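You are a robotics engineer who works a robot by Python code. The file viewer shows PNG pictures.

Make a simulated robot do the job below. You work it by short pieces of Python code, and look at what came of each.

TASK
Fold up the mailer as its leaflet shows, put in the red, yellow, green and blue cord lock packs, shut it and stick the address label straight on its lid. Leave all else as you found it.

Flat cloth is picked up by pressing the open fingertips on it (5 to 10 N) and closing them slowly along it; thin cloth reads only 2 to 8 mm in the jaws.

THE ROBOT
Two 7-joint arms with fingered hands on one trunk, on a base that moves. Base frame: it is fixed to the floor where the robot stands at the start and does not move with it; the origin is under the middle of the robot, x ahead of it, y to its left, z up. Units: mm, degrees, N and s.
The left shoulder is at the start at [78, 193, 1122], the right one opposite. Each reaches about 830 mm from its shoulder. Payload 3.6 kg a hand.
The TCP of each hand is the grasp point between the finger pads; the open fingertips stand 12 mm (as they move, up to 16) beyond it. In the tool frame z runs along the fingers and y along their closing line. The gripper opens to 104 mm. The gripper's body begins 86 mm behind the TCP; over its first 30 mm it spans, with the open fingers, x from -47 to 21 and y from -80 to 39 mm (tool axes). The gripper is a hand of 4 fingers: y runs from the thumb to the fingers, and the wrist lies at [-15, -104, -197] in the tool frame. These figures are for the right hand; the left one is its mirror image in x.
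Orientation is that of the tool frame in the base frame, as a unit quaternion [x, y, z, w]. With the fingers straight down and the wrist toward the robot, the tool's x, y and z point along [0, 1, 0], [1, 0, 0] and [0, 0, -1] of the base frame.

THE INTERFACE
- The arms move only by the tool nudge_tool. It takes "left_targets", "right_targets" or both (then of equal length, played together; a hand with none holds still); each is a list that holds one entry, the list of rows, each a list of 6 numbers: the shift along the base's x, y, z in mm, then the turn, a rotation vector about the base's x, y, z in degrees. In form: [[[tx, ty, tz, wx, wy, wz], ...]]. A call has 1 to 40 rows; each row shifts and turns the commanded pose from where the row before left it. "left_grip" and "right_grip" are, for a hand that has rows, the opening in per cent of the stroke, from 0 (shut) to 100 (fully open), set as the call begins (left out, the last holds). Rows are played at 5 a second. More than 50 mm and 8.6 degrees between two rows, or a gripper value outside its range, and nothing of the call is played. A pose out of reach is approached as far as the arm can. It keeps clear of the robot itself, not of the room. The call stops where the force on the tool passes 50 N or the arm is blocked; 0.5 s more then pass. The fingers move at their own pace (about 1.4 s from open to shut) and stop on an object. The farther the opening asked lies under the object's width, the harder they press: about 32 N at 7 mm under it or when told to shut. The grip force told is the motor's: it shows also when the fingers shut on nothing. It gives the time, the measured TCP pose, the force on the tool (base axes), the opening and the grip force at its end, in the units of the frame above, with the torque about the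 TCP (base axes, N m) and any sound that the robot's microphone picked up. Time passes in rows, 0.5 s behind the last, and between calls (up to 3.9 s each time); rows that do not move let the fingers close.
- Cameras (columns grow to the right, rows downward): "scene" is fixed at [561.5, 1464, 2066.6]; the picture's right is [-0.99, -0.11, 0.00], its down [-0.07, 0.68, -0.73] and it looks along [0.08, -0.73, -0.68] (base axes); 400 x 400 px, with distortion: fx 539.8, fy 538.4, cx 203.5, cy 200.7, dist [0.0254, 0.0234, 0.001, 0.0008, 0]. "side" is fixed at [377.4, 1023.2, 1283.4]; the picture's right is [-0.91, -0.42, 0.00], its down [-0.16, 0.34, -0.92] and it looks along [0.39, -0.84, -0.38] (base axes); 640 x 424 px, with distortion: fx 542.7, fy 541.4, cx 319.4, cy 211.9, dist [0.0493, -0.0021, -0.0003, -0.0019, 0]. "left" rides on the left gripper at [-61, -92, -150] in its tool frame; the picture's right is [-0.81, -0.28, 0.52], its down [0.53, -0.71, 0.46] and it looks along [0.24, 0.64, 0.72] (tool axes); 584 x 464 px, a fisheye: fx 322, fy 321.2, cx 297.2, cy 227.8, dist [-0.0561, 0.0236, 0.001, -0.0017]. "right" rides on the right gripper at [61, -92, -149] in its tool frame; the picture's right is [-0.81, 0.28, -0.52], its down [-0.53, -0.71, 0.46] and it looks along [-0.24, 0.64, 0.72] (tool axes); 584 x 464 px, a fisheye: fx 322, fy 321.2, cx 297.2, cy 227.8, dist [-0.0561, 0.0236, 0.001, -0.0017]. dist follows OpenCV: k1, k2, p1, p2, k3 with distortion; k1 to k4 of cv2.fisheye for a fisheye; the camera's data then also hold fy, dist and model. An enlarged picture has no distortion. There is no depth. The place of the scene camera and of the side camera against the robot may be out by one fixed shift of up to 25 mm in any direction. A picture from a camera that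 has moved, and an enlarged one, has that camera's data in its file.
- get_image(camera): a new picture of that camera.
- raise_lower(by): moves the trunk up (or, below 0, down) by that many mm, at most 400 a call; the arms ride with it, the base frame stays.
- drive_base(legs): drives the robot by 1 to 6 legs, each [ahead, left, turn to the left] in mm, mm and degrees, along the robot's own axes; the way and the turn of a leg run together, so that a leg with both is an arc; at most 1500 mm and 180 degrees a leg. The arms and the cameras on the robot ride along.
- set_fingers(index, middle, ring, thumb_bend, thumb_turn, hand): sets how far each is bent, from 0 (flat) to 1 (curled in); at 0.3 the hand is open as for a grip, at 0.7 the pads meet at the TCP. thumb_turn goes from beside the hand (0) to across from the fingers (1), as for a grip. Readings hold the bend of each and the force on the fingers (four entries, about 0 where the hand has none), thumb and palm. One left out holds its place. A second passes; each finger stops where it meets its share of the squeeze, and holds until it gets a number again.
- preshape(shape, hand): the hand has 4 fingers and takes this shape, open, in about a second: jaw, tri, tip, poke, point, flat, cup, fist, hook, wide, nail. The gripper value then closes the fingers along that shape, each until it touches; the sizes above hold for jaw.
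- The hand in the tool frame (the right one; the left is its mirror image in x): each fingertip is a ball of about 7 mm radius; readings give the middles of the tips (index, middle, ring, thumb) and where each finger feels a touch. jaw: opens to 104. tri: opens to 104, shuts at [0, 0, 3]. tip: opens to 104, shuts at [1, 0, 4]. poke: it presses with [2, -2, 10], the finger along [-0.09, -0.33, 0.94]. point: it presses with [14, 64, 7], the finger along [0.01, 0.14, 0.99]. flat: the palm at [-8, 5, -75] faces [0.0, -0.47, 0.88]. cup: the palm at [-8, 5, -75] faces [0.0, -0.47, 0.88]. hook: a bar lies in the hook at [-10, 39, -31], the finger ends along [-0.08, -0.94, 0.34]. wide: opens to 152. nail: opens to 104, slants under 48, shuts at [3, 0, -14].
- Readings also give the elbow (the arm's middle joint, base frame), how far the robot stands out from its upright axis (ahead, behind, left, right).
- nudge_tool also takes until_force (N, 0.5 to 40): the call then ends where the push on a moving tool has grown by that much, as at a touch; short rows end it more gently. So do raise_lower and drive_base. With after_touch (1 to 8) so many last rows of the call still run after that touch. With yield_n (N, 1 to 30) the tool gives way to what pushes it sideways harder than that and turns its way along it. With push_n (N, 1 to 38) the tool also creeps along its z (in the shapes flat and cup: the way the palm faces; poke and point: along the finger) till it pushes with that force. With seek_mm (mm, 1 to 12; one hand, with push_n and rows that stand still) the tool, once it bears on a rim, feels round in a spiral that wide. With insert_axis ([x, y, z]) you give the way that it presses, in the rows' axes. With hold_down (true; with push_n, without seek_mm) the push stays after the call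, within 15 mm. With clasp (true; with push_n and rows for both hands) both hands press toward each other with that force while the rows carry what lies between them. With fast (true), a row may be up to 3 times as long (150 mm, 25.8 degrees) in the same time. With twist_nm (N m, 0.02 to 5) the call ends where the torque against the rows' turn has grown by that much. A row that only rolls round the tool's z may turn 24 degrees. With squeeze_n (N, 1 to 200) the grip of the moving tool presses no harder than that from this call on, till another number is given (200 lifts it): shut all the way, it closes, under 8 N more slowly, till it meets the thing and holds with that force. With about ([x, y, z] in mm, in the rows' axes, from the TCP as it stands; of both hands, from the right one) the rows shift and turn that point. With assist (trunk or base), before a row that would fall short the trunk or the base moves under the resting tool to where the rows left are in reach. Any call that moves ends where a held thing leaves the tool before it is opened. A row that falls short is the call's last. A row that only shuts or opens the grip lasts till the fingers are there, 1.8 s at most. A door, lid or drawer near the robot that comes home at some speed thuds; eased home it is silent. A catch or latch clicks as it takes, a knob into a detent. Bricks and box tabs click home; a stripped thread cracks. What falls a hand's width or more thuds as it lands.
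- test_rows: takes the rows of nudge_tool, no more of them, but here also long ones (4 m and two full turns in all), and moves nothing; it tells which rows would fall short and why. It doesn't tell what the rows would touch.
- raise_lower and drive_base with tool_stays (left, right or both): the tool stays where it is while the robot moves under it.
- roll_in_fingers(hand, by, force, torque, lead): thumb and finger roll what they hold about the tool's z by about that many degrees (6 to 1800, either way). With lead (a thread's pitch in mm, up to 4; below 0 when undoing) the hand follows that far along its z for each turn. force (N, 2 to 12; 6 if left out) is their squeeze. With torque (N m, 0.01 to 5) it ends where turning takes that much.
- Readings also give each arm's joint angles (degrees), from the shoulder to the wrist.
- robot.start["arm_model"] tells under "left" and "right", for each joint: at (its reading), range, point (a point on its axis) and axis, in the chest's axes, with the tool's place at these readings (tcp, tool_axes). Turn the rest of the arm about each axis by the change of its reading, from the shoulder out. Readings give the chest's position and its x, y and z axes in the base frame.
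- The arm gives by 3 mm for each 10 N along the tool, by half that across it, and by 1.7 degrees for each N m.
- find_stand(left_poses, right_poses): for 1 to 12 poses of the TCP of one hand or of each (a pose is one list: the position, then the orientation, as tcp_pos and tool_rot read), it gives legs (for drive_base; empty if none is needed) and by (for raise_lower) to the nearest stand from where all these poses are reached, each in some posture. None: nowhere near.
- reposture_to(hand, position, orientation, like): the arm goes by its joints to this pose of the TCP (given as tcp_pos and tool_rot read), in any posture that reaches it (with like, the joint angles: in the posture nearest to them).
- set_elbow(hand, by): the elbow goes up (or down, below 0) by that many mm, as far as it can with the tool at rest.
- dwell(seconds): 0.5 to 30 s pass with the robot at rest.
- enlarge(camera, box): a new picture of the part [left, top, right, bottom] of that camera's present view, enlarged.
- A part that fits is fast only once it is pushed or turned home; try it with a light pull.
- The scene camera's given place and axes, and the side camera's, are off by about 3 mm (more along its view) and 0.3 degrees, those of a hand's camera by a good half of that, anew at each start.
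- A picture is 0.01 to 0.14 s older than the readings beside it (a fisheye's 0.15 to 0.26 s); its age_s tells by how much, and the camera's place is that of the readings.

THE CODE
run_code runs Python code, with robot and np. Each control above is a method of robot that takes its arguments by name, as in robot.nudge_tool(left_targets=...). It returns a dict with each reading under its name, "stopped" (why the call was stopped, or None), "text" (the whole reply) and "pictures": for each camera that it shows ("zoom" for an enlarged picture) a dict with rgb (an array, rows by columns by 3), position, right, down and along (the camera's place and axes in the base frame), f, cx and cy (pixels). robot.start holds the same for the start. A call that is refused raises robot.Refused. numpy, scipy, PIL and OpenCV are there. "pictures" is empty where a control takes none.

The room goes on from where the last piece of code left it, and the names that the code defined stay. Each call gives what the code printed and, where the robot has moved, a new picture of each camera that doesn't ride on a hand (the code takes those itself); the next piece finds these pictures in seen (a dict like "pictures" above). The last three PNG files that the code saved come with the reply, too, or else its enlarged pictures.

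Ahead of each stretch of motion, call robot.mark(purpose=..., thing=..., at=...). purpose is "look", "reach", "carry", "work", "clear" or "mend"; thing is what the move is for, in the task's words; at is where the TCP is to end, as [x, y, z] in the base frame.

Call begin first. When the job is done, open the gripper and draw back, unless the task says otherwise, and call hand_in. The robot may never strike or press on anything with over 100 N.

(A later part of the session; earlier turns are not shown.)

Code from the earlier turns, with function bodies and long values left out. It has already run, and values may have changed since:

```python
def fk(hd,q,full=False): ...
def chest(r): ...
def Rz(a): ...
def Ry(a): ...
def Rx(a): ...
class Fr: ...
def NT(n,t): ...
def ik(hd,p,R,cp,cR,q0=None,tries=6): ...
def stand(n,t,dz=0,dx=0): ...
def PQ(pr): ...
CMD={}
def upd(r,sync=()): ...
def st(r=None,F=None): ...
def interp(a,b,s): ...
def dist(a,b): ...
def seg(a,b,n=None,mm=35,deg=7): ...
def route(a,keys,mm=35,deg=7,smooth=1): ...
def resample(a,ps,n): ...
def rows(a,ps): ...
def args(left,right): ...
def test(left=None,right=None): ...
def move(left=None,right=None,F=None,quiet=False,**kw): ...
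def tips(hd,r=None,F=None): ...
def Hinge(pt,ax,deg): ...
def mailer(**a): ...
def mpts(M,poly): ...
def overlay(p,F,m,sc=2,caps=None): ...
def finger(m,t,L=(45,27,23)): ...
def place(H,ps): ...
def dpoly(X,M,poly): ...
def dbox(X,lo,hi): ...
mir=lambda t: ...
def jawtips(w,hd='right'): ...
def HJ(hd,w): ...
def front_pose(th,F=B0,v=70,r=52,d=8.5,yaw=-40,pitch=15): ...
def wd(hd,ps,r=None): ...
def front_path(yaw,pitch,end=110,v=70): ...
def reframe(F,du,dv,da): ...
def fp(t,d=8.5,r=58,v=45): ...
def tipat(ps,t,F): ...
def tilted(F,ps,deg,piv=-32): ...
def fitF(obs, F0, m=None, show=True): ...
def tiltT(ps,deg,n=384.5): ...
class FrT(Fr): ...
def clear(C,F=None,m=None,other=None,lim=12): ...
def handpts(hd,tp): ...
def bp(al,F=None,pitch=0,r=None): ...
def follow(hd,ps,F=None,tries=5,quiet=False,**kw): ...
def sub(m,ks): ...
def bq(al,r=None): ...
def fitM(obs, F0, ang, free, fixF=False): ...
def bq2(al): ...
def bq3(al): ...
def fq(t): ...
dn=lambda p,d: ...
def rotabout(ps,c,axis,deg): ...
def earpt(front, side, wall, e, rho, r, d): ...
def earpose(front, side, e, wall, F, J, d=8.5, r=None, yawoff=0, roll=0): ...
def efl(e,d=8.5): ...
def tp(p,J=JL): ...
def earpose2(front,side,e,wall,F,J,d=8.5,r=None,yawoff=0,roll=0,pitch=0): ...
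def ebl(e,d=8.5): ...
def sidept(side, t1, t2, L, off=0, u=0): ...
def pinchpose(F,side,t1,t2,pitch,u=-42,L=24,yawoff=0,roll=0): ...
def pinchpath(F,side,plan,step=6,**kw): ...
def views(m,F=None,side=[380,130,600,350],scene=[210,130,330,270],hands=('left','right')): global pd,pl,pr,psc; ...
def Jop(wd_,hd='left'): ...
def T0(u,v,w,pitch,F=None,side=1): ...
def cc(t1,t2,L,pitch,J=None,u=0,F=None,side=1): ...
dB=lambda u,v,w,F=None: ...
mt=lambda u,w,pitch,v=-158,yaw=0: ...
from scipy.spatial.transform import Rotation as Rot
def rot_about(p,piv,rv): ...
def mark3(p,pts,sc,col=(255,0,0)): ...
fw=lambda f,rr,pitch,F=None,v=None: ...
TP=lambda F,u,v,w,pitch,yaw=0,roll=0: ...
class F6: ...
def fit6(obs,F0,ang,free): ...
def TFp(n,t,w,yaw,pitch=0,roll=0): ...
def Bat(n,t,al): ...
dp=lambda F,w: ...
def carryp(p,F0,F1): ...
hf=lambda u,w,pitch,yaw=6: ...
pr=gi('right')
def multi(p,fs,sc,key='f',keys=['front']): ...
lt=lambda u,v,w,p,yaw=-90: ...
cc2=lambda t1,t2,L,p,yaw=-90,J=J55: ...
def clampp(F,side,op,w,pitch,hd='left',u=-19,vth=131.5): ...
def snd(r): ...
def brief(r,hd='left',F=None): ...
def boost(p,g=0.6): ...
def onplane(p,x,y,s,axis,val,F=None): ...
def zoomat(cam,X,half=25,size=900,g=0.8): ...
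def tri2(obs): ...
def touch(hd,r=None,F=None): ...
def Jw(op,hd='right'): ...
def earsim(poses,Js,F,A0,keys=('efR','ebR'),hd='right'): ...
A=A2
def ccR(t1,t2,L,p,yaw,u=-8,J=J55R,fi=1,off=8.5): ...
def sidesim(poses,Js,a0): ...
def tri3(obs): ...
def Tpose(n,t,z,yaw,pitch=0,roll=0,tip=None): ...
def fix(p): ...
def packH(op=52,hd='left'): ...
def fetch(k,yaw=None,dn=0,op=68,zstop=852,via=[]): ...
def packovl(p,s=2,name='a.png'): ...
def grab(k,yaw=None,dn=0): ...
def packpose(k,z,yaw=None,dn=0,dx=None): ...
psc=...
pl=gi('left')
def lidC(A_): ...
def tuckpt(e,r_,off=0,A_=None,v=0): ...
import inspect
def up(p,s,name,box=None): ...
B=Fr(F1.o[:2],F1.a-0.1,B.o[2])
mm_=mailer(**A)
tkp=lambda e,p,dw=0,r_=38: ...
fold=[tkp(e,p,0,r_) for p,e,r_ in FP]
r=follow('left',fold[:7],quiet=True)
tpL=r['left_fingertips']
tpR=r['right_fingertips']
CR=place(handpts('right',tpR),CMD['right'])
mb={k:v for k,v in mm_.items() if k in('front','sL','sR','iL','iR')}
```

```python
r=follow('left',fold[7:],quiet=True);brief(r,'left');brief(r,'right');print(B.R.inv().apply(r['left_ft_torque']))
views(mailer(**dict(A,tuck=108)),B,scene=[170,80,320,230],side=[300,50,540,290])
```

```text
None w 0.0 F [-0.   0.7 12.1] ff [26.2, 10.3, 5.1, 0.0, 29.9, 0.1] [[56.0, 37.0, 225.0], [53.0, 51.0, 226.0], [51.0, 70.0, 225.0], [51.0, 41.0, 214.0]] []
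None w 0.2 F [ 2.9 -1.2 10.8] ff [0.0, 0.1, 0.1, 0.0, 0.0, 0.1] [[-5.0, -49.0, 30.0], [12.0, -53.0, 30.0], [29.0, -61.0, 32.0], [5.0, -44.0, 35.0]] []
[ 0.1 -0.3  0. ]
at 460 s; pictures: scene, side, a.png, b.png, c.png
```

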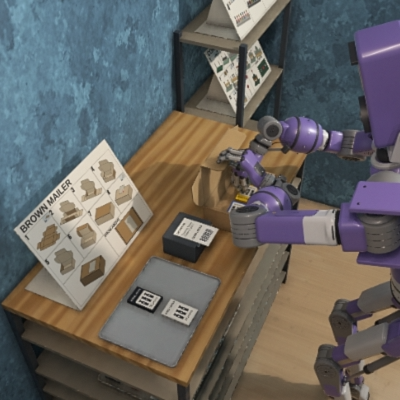

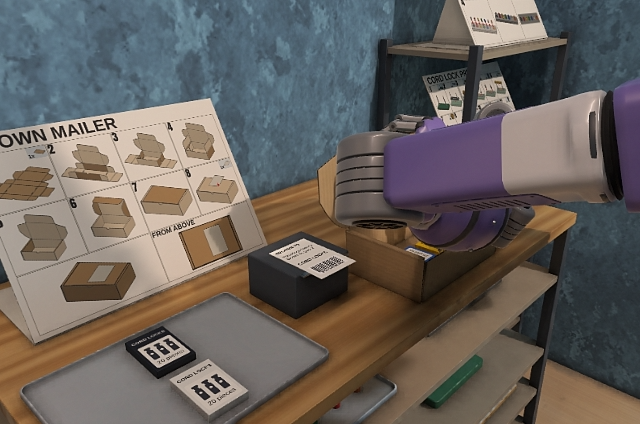

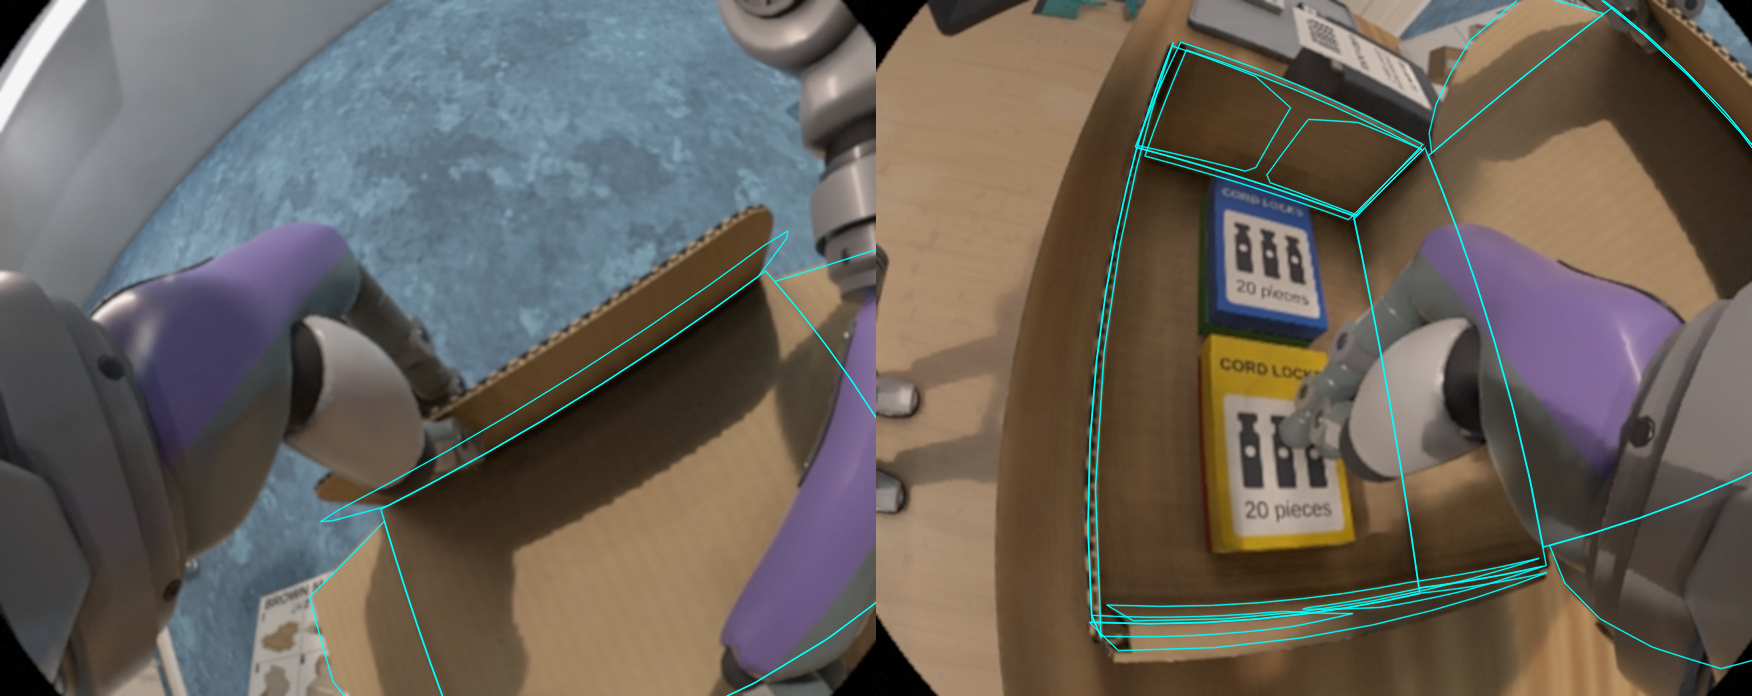

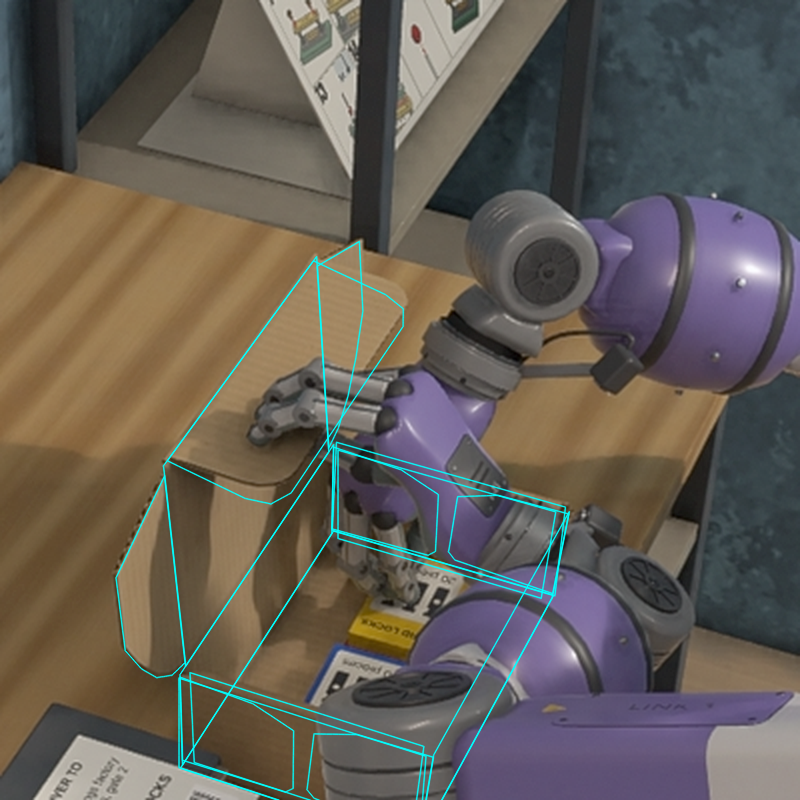

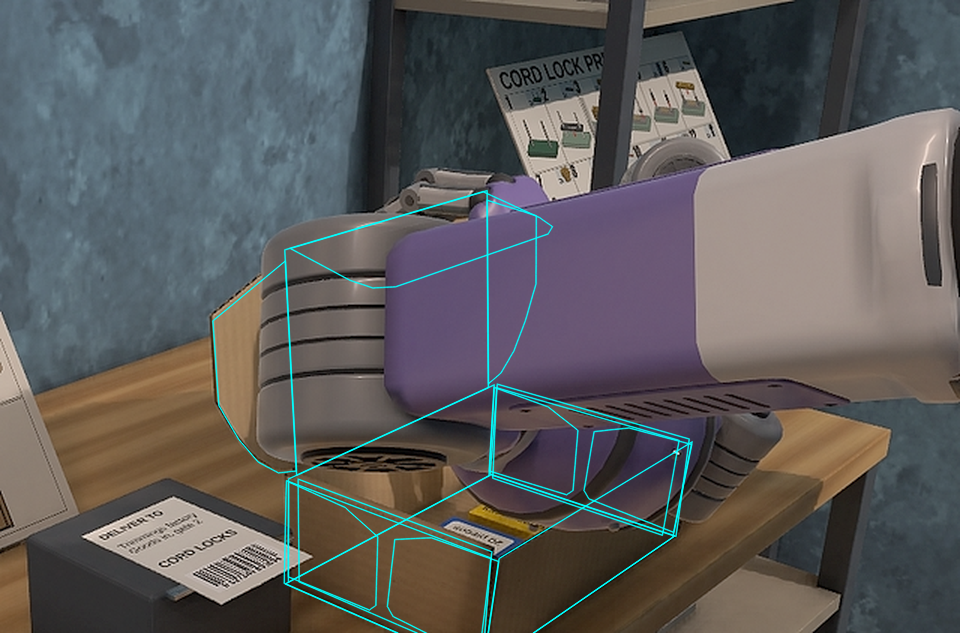

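```python
print(touch('left'),r['left_touch'])
def lidax(phi,bb=None):
    H=lidC(dict(A,b=bb or A['b']))[0];L=np.radians(180-phi)
    return np.array([H[0],0,H[1]+2.]),np.array([np.cos(L),0,np.sin(L)]),np.array([-np.sin(L),0,np.cos(L)])
V=np.array([0,1.,0])
def flapose(s,phi,e,gam,tau,a=103,rho=44,off=0,tip=(0,0,3.5),phih=None):
    H,l,m=lidax(phi);e=np.radians(e);g=np.radians(gam);t=np.radians(tau)
    P=H+a*l+s*111*V+rho*(s*V*np.cos(e)+m*np.sin(e))+off*(-m*np.cos(e)+s*V*np.sin(e))
    _,l,m=lidax(phih if phih is not None else phi)
    y=-m*np.cos(g)+s*V*np.sin(g);z=-(s*V*np.cos(g)+m*np.sin(g))*np.cos(t)-l*np.sin(t);x=np.cross(y,z)
    R=B.R*Rot.from_matrix(np.c_[x,y,z]);return B.P([P])[0]-R.apply(tip),R
def mstate(phi,e,tuck=47,eR=None): return mailer(**dict(A,lid=180-phi-A['b'],dL=e,dR=e if eR is None else eR,tuck=tuck))
PH0=95.3
for (phi,e,g,tau,ph,op) in [(PH0,0,20,30,PH0,60),(PH0,0,20,30,PH0,0),(PH0,25,45,30,PH0,0),(PH0,55,60,30,PH0,0),(PH0,98,62,30,PH0,25),(70,98,62,30,90,25),(55,98,62,30,85,25),(45,100,62,30,80,25)]:
    pL=flapose(1,phi,e,g,tau,phih=ph,tip=(0,3.5+op/2*(phi!=PH0 or e>0),3.5) if op and e else (0,0,3.5));pR=flapose(-1,phi,e,g,tau,phih=ph,tip=(0,3.5+op/2,3.5) if op and e else (0,0,3.5))
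    CL=place(handpts('left',Jop(op,'left')),pL);CR=place(handpts('right',Jop(op,'right')),pR);m=mstate(phi,e)
    print(phi,e,g,'L',clear(CL,B,m,CR,lim=15),'R',clear(CR,B,m,None,lim=15),'wrist',B.inv(pL[0]+pL[1].apply([15,-104,-197])).round(0),round(wd(pL,'left')) if 0 else '')
```

```text
[[55.8, 36.7, 220.9], [55.1, 49.7, 221.0], [51.3, 69.3, 221.6], [51.5, 41.3, 218.1]] [[-6.1, 0.5, 5.8], [6.9, 0.5, 5.1], [26.5, 0.5, 1.4], [-1.5, -2.9, 2.0]]
95.3 0 20 L [] R [] wrist [-63. 290. 280.] 
95.3 0 20 L ['dL:ringD -8'] R ['dR:ringD -8'] wrist [-63. 290. 280.] 
95.3 25 45 L ['dL:ringD -8'] R ['dR:ringD -8'] wrist [-123.  205.  285.] 
95.3 55 60 L ['dL:ringD -3'] R ['dR:ringD -3'] wrist [-148.  137.  288.] 
95.3 98 62 L ['dL:indexD -8'] R ['dR:indexD -8'] wrist [-162.   84.  289.] 
70 98 62 L ['dL:indexD -8'] R ['dR:indexD -8'] wrist [-214.   84.  245.] 
55 98 62 L ['dL:indexD -8'] R ['dR:indexD -8'] wrist [-239.   84.  203.] 
45 100 62 L ['efL:ringD 14', 'dL:indexD -8', 'sL:ringD 12', 'iL:ringD 11'] R ['efR:ringD 14', 'dR:indexD -8', 'sR:ringD 12', 'iR:ringD 11'] wrist [-253.   82.  166.]
at 460 s; pictures: none, as the robot has not moved
```

```python
def sh(p,u=0,v=0,w=0): return (p[0]+dB(u,v,w),p[1])
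def at(X,R): return (B.P([X])[0],R)
TAU=30;G0=18
gL=flapose(1,PH0,0,G0,TAU);gR=flapose(-1,PH0,0,G0,TAU)
preL=sh(gL,-3,48,12);preR=sh(gR,-3,-48,12)
c=CMD['left'];mid=lambda a,b,k:interp(a,b,k)[1]
keysL=[sh(c,-12,0,12),at([-5,62,258],mid(c,gL,.06)),at([5,170,235],mid(c,gL,.5)),at([45,222,205],mid(c,gL,.85)),preL]
c=CMD['right']
keysR=[sh(c,-3,0,25),at([-10,-70,115],mid(c,gR,.1)),at([5,-170,160],mid(c,gR,.5)),at([45,-222,182],mid(c,gR,.85)),preR]
L=route(CMD['left'],keysL,mm=35,deg=7.5);R=route(CMD['right'],keysR,mm=35,deg=7.5)
k,L,R=args(L,R);print(len(L),len(R))
m=mstate(PH0,0)
for i,(a,b_) in enumerate(zip(L,R)):
    CL=place(handpts('left',Jop(min(70,15*(i+1)),'left')),a);CR=place(handpts('right',Jop(min(70,15*(i+1)),'right')),b_)
    print(i,B.inv(a[0]).round(0),B.inv(b_[0]).round(0),clear(CL,B,m,CR,lim=15),clear(CR,B,m,None,lim=15),wd('left',[a]),wd('right',[b_]))
print(robot.test_rows(**k)['text'][:600])
def chain(s):
    return [flapose(s,PH0,0,G0,TAU),flapose(s,PH0,25,45,TAU),flapose(s,PH0,55,60,TAU),flapose(s,PH0,98,62,TAU),flapose(s,70,98,62,TAU,phih=90),flapose(s,45,100,62,TAU,phih=83)]
k2=args(L+chain(1),R+chain(-1))[0];print(robot.test_rows(**k2)['text'][:900]);print(wd('left',chain(1)),wd('right',chain(-1)))
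```

```text
16 16
0 [ 37.  44. 228.] [ -2. -56.  53.] ['tuck:middleM 11'] [] [409] [424]
1 [ 17.  52. 243.] [ -6. -62.  83.] ['tuck:middleD 15'] [] [381] [414]
2 [  1.  64. 253.] [ -8. -72. 109.] [] [] [352] [409]
3 [ -3.  80. 254.] [ -7. -87. 123.] [] [] [328] [411]
4 [ -2.  98. 250.] [  -5. -103.  130.] [] [] [309] [416]
5 [ -0. 116. 247.] [  -2. -120.  138.] [] [] [291] [422]
6 [  2. 134. 243.] [   0. -137.  145.] [] [] [276] [428]
7 [  3. 152. 239.] [   2. -153.  153.] [] ['dR:ringP 13'] [265] [433]
8 [  7. 168. 234.] [   6. -168.  159.] [] ['dR:ringM 12'] [259] [439]
9 [ 13. 180. 229.] [  13. -180.  164.] [] ['dR:middleM 12'] [263] [445]
10 [ 21. 191. 223.] [  21. -191.  169.] [] [] [272] [450]
11 [ 29. 201. 217.] [  29. -201.  173.] [] ['dR:indexD 15'] [286] [455]
12 [ 37. 212. 211.] [  37. -212.  178.] [] [] [302] [459]
13 [ 48. 217. 205.] [  48. -217.  182.] [] [] [324] [461]
14 [ 65. 214. 198.] [  65. -214.  187.] [] [] [353] [461]
15 [ 84. 206. 192.] [  84. -206.  192.] [] [] [386] [460]
every row is in reach
left fingertips at the last pose, as now bent (base frame): [[721.0, 308.0, 1017.0], [722.0, 318.0, 1006.0], [720.0, 330.0, 992.0], [710.0, 313.0, 1015.0]]
right fingertips at the last pose, as now bent (base frame): [[592.0, -67.0, 1021.0], [590.0, -75.0, 1007.0], [581.0, -84.0, 992.0], [595.0, -78.0, 1017.0]]
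every row is in reach
left fingertips at the last pose, as now bent (base frame): [[587.0, 253.0, 946.0], [582.0, 261.0, 934.0], [575.0, 268.0, 918.0], [576.0, 249.0, 941.0]]
right fingertips at the last pose, as now bent (base frame): [[519.0, 62.0, 949.0], [515.0, 56.0, 934.0], [505.0, 53.0, 918.0], [515.0, 52.0, 945.0]]
[389, 338, 341, 355, 329, 338] [440, 345, 303, 292, 261, 271]
at 460 s; pictures: scene, side
```

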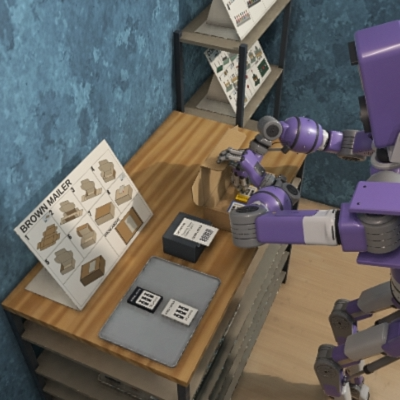

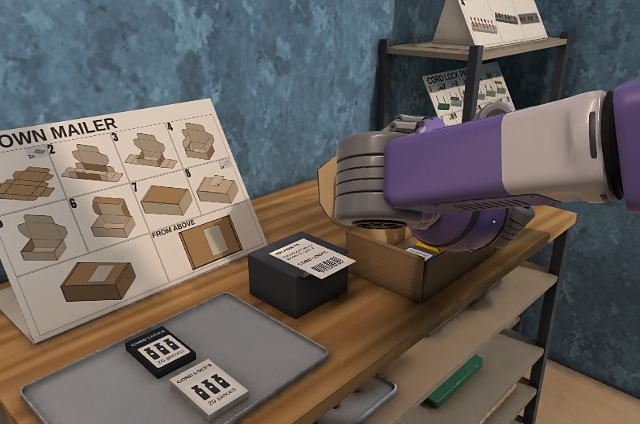

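```python
c=CMD['left'];cr=CMD['right']
L1=[sh(c,0,0,5),sh(c,-5,0,14),sh(c,-17,3,24),sh(c,-34,9,33),at([-2,62,257],mid(c,gL,.06))]
R1=[cr,cr,sh(cr,-1,0,12),sh(cr,-5,-4,40),at([-9,-66,100],mid(cr,gR,.06))]
robot.mark(purpose='clear',thing="mailer's tuck flap",at=L1[-1][0].tolist())
r=move(left=L1,right=R1,left_grip=68,quiet=True);brief(r,'left');brief(r,'right')
if r['stopped'] is None:
    keysL=[at([0,170,235],mid(c,gL,.5)),at([45,228,205],mid(c,gL,.85)),preL]
    keysR=[at([-14,-85,125],mid(cr,gR,.16)),at([-8,-175,160],mid(cr,gR,.5)),at([42,-230,182],mid(cr,gR,.85)),preR]
    L=route(CMD['left'],keysL,mm=35,deg=7.5);R=route(CMD['right'],keysR,mm=35,deg=7.5)
    k,L,R=args(L,R);t=robot.test_rows(**k)['text'];print(t[:30])
    for i,(a,b_) in enumerate(zip(L,R)):
        CL=place(handpts('left',Jop(70,'left')),a);CR=place(handpts('right',Jop(min(70,15*(i+1)),'right')),b_)
        print(i,clear(CL,B,m,CR,lim=15),clear(CR,B,m,None,lim=15))
views(mstate(PH0,0),B,scene=[170,80,320,230],side=[300,50,540,290])
```

```text
None w 63.5 F [-0.  -0.2  0. ] ff [0.1, 0.0, 0.1, 0.0, 0.0, 0.0] [[13.0, 58.0, 297.0], [13.0, 75.0, 297.0], [9.0, 91.0, 295.0], [-9.0, 60.0, 217.0]] []
None w 0.2 F [ 0.4 -0.4 -0.2] ff [0.1, 0.1, 0.0, 0.0, 0.0, 0.0] [[-17.0, -62.0, 98.0], [-1.0, -67.0, 97.0], [16.0, -77.0, 98.0], [-6.0, -58.0, 102.0]] []
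every row is in reach
left fin
0 [] []
1 [] []
2 [] []
3 [] []
4 [] []
5 [] []
6 [] []
7 [] []
8 [] []
9 [] []
10 [] []
11 [] []
12 [] []
13 [] []
at 462 s; pictures: scene, side, a.png, b.png, c.png
```

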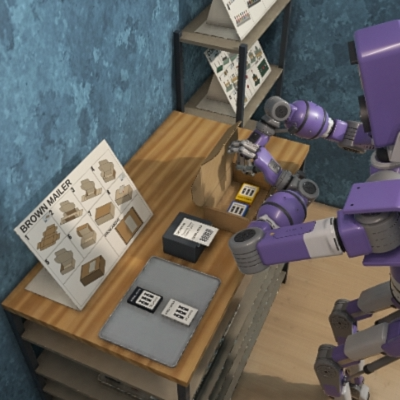

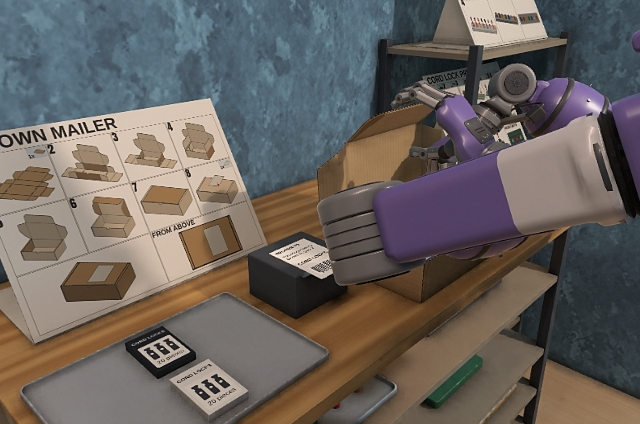

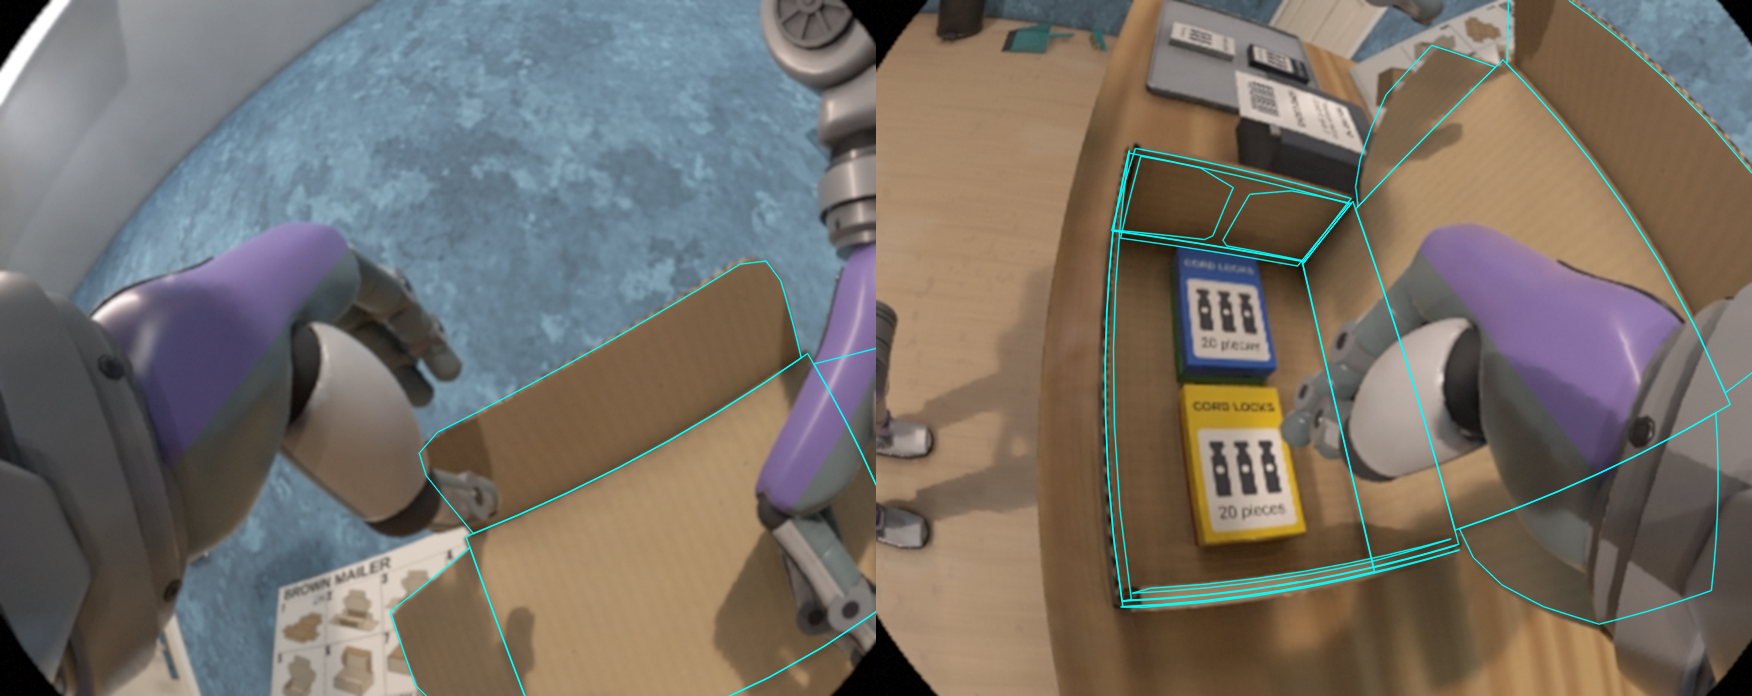

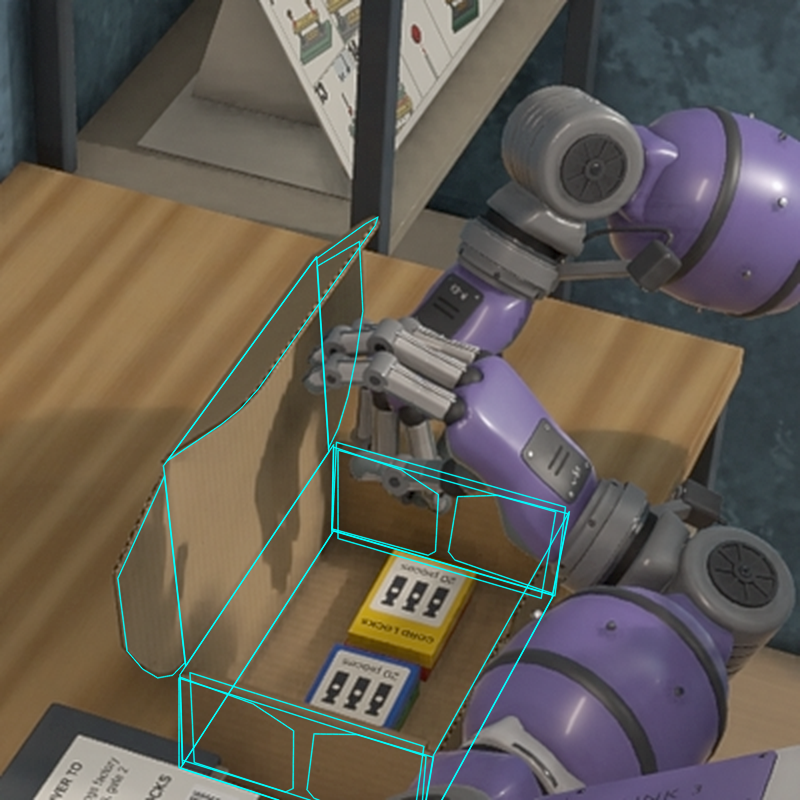

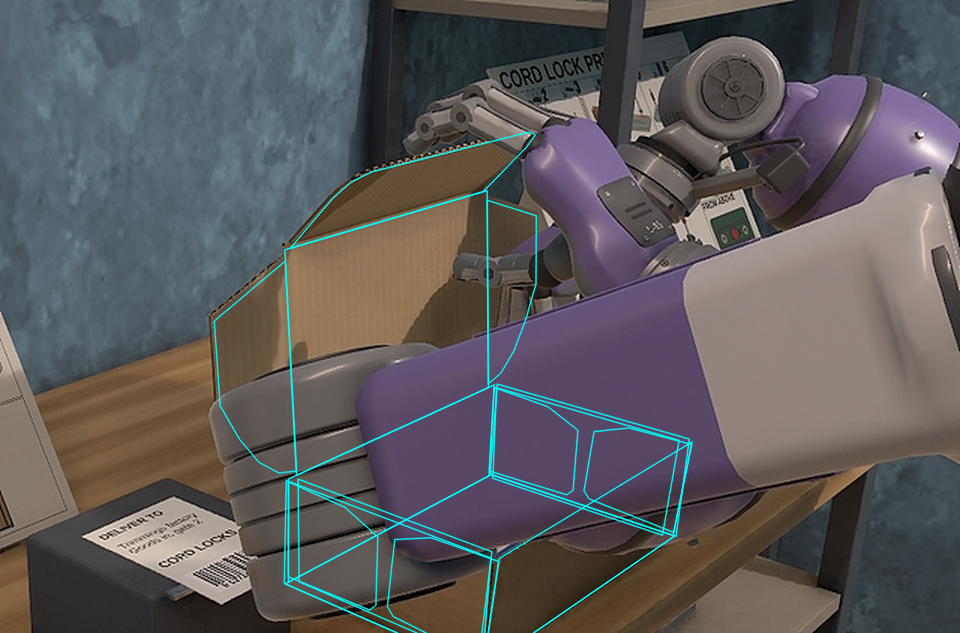

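```python
L=route(CMD['left'],keysL+[gL],mm=35,deg=7.5);R=route(CMD['right'],keysR+[gR],mm=35,deg=7.5)
k,L,R=args(L,R);t=robot.test_rows(**k)['text'];print(t[:30],len(L))
ok=True
for i,(a,b_) in enumerate(zip(L,R)):
    CL=place(handpts('left',Jop(65,'left')),a);CR=place(handpts('right',Jop(min(65,15*(i+1)),'right')),b_)
    c1,c2=clear(CL,B,m,CR,lim=10),clear(CR,B,m,None,lim=10)
    if c1 or c2: print(i,c1,c2);ok=False
if ok and t.startswith('every'):
    robot.mark(purpose='reach',thing="side flaps of the mailer's lid",at=gL[0].tolist())
    r=move(left=L,right=R,right_grip=46,quiet=True);brief(r,'left');brief(r,'right')
    views(mstate(PH0,0),B,scene=[170,80,320,230],side=[300,50,540,290])
```

```text
every row is in reach
left fin 16
None w 69.9 F [-0.3  0.1 -0.2] ff [0.0, 0.0, 0.0, 0.1, 0.1, 0.0] [[130.0, 163.0, 178.0], [126.0, 171.0, 164.0], [121.0, 182.0, 152.0], [47.0, 140.0, 182.0]] []
None w 72.7 F [0.3 0.2 0. ] ff [0.0, 0.1, 0.0, 0.0, 0.0, 0.0] [[128.0, -161.0, 179.0], [124.0, -169.0, 166.0], [119.0, -179.0, 153.0], [45.0, -139.0, 183.0]] []
at 466 s; pictures: scene, side, a.png, b.png, c.png
```

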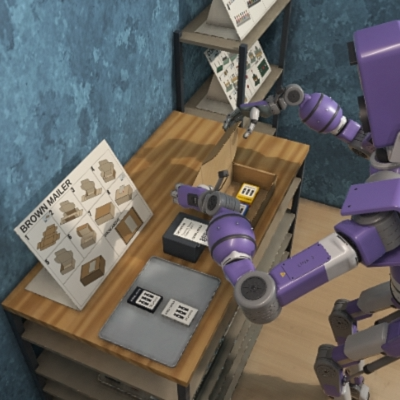

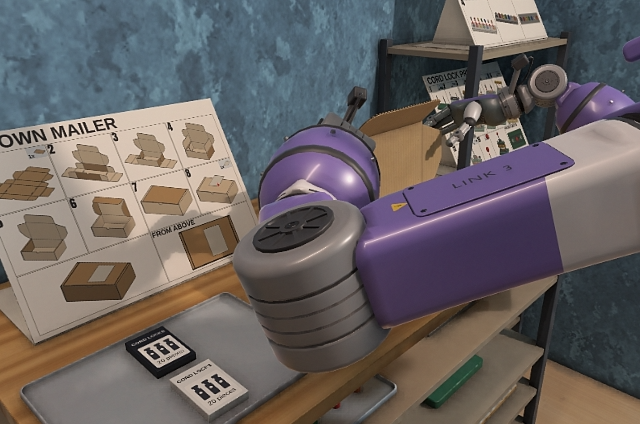

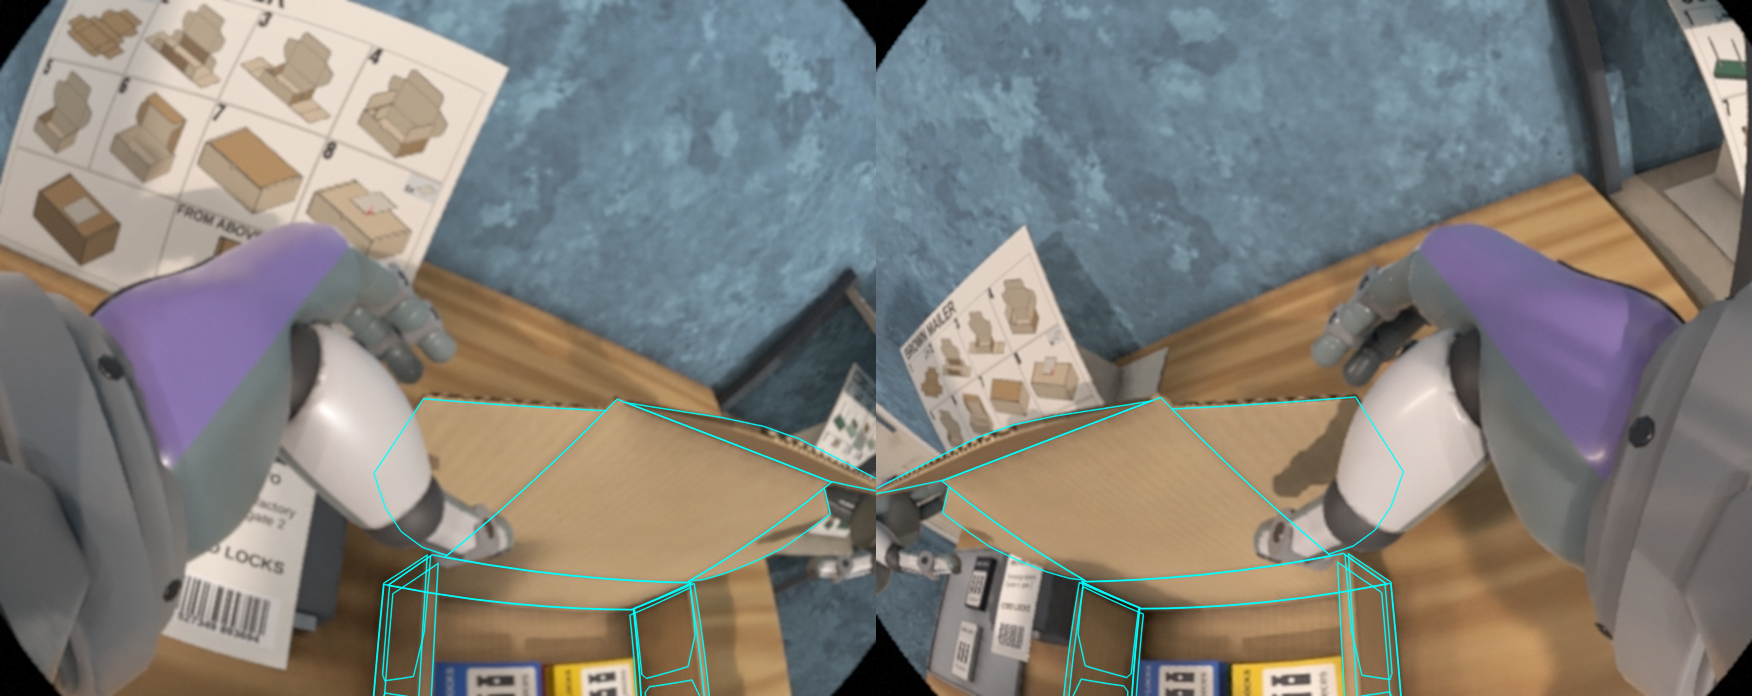

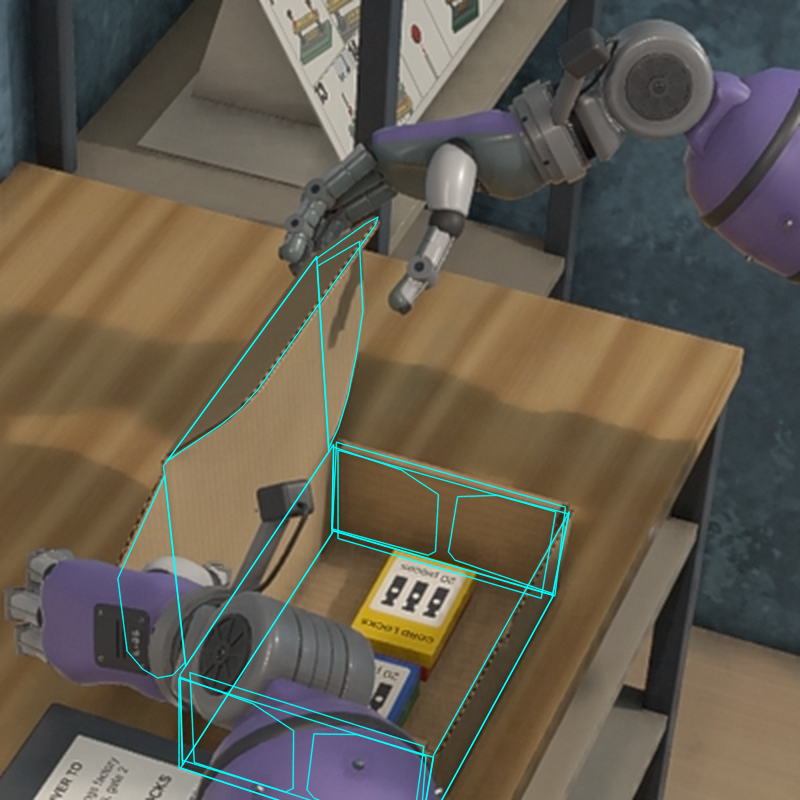

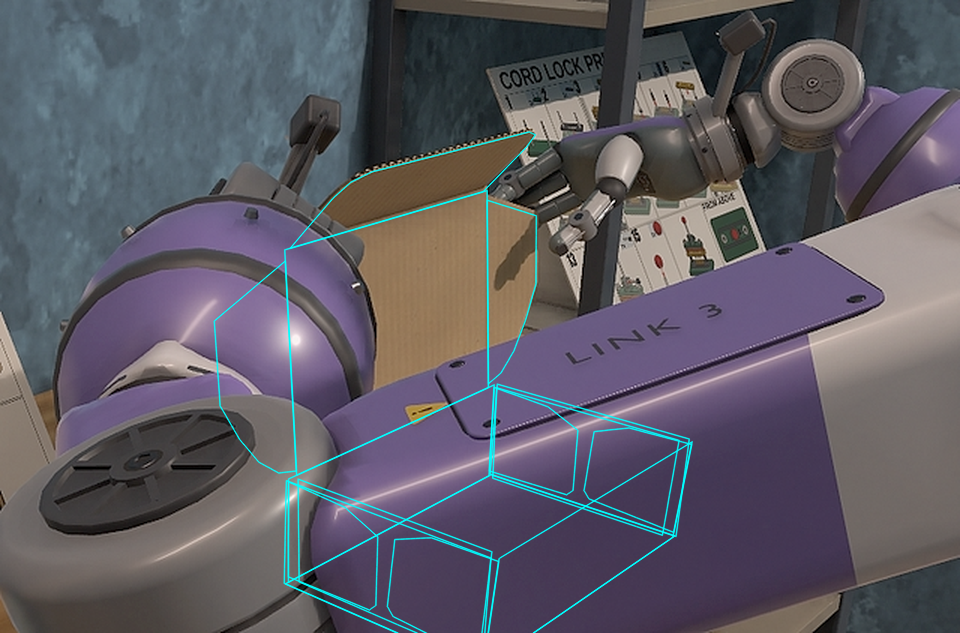

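```python
plab2=pl;plab2r=pr
L=[flapose(1,PH0,0,G0,TAU)]*3+[flapose(1,PH0,e,G0+e/2,TAU) for e in(1.5,3,5)];R=[flapose(-1,PH0,0,G0,TAU)]*3+[flapose(-1,PH0,e,G0+e/2,TAU) for e in(1.5,3,5)]
r=move(left=L,right=R,left_grip=0,right_grip=0,quiet=True);brief(r,'left');brief(r,'right')
for hd in('left','right'):print(B.R.inv().apply(r[hd+'_ft_torque']).round(2), touch(hd) if hd+'_touch' in r else None)
views(mstate(PH0,5),B,scene=[170,80,320,230],side=[300,50,540,290])
```

```text
None w 0.0 F [ 0.5 -4.  -0.3] ff [15.4, 9.7, 3.5, 0.0, 29.0, 0.0] [[87.0, 153.0, 182.0], [83.0, 161.0, 169.0], [77.0, 171.0, 155.0], [75.0, 152.0, 180.0]] []
None w 0.0 F [ 0.2  2.9 -0.6] ff [15.0, 9.0, 3.4, 0.1, 27.9, 0.0] [[88.0, -150.0, 184.0], [84.0, -158.0, 170.0], [80.0, -168.0, 159.0], [76.0, -149.0, 182.0]] []
[ 0.  -0.1 -0.1] [[84.4, 150.7, 182.2], [79.5, 158.8, 168.7], [72.9, 170.1, 156.6], [79.5, 153.5, 178.0]]
[-0.  -0.1  0.1] [[84.3, -148.6, 185.0], [79.4, -157.5, 171.1], [75.4, -168.2, 159.4], [79.3, -149.4, 181.6]]
at 470 s; pictures: scene, side, a.png, b.png, c.png
```

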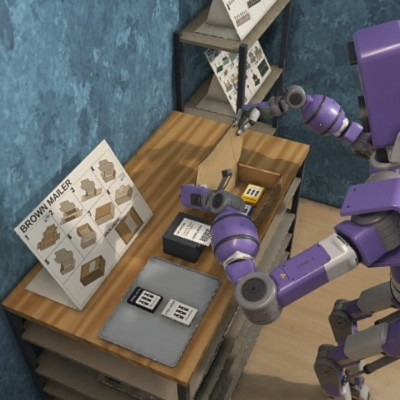

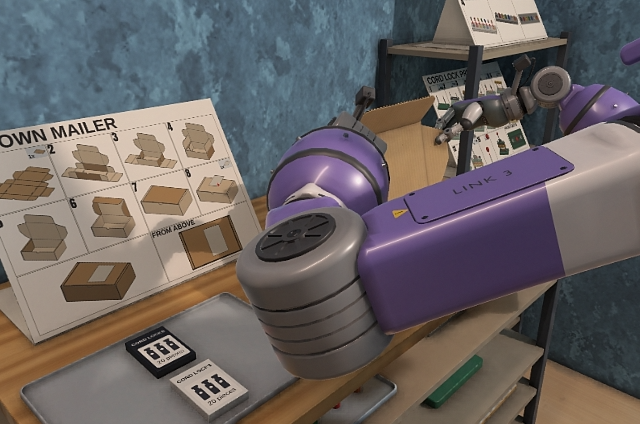

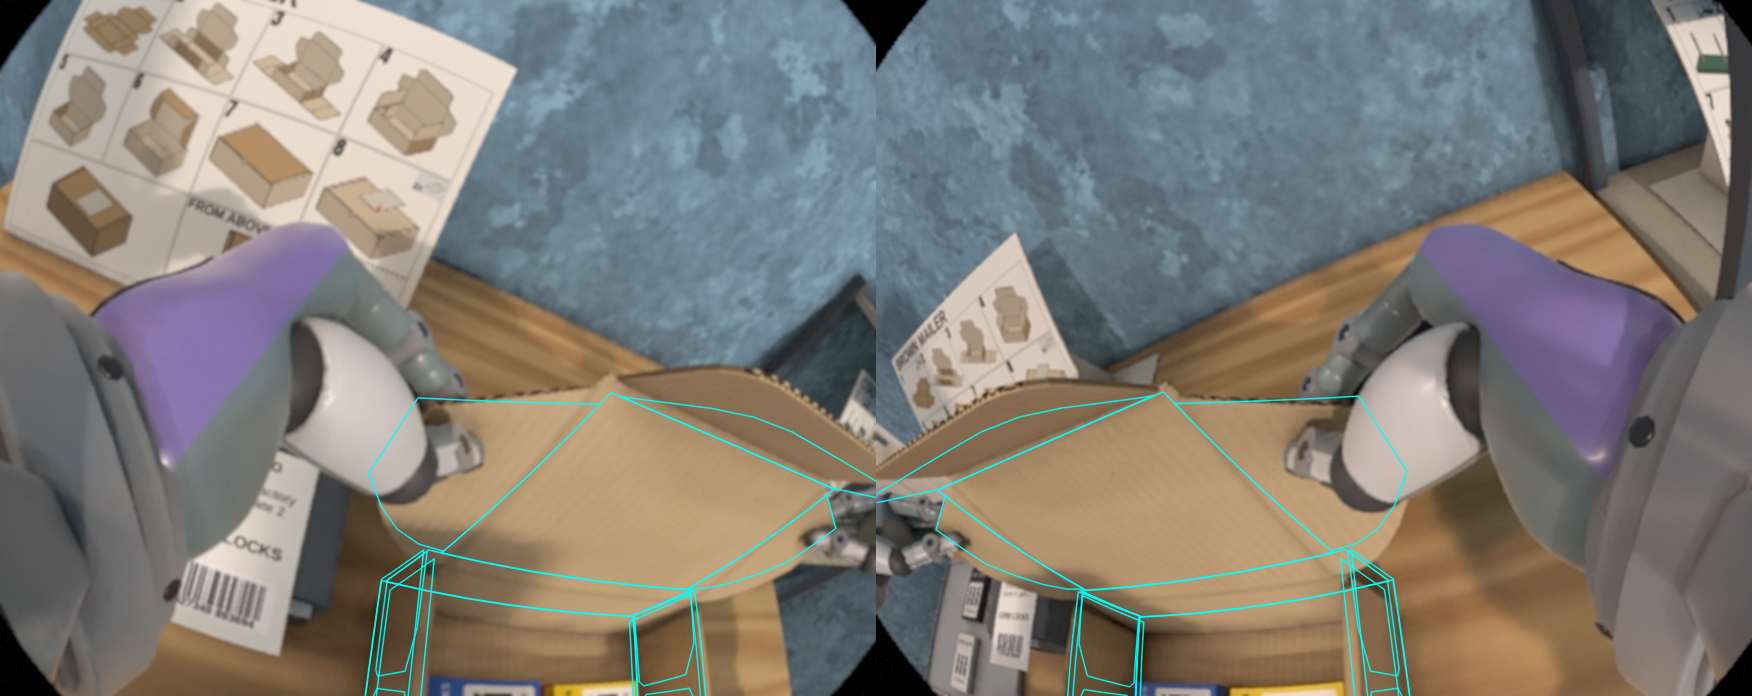

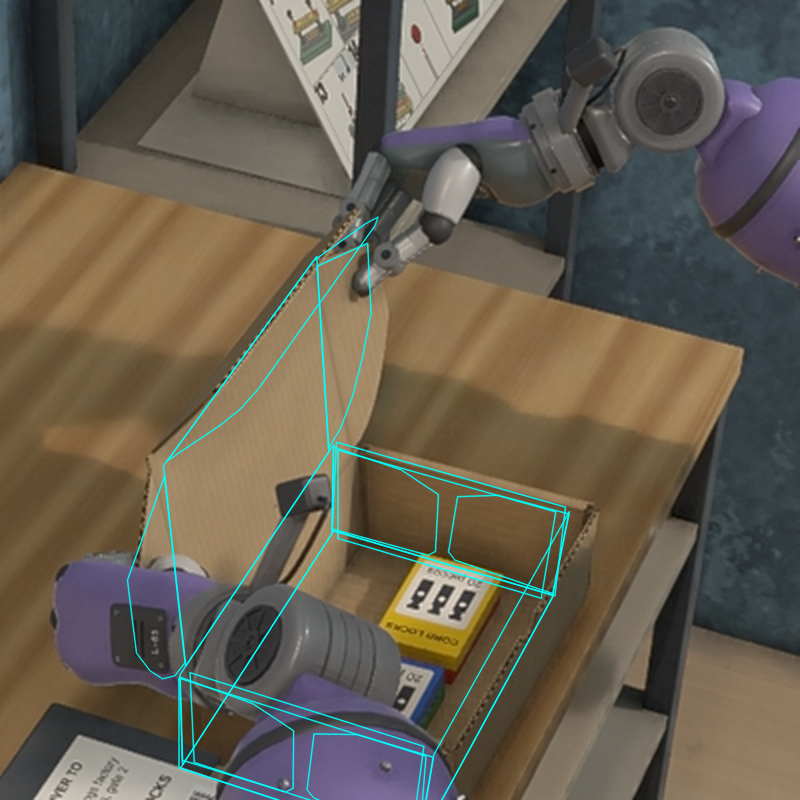

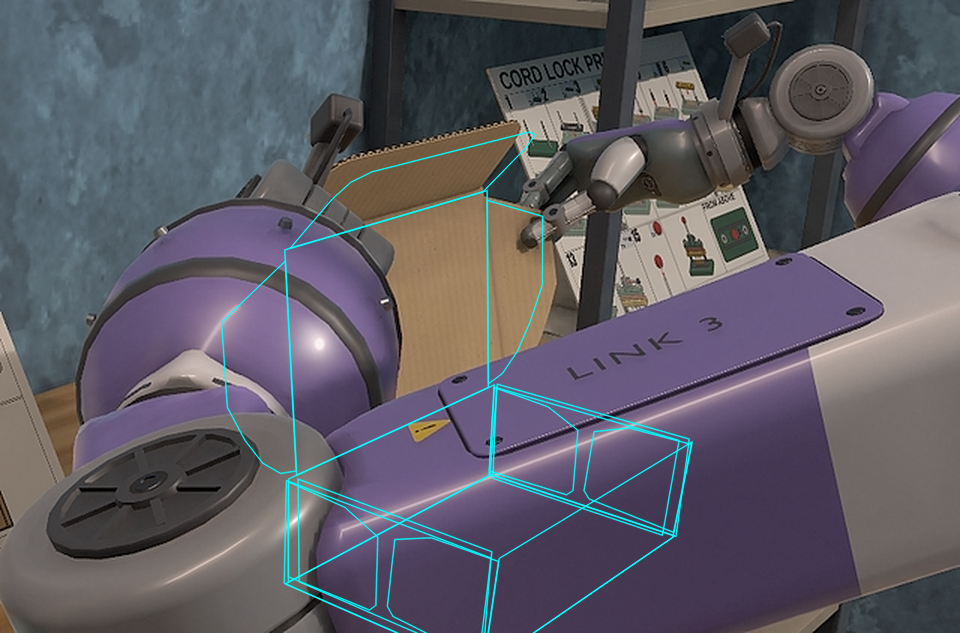

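```python
up(pl,2,'a.png');up(pr,2,'b.png');up(psc,3,'c.png');print(psc['rgb'].shape)
```

```text
(400, 400, 3)
at 470 s; pictures: a.png, b.png, c.png
```

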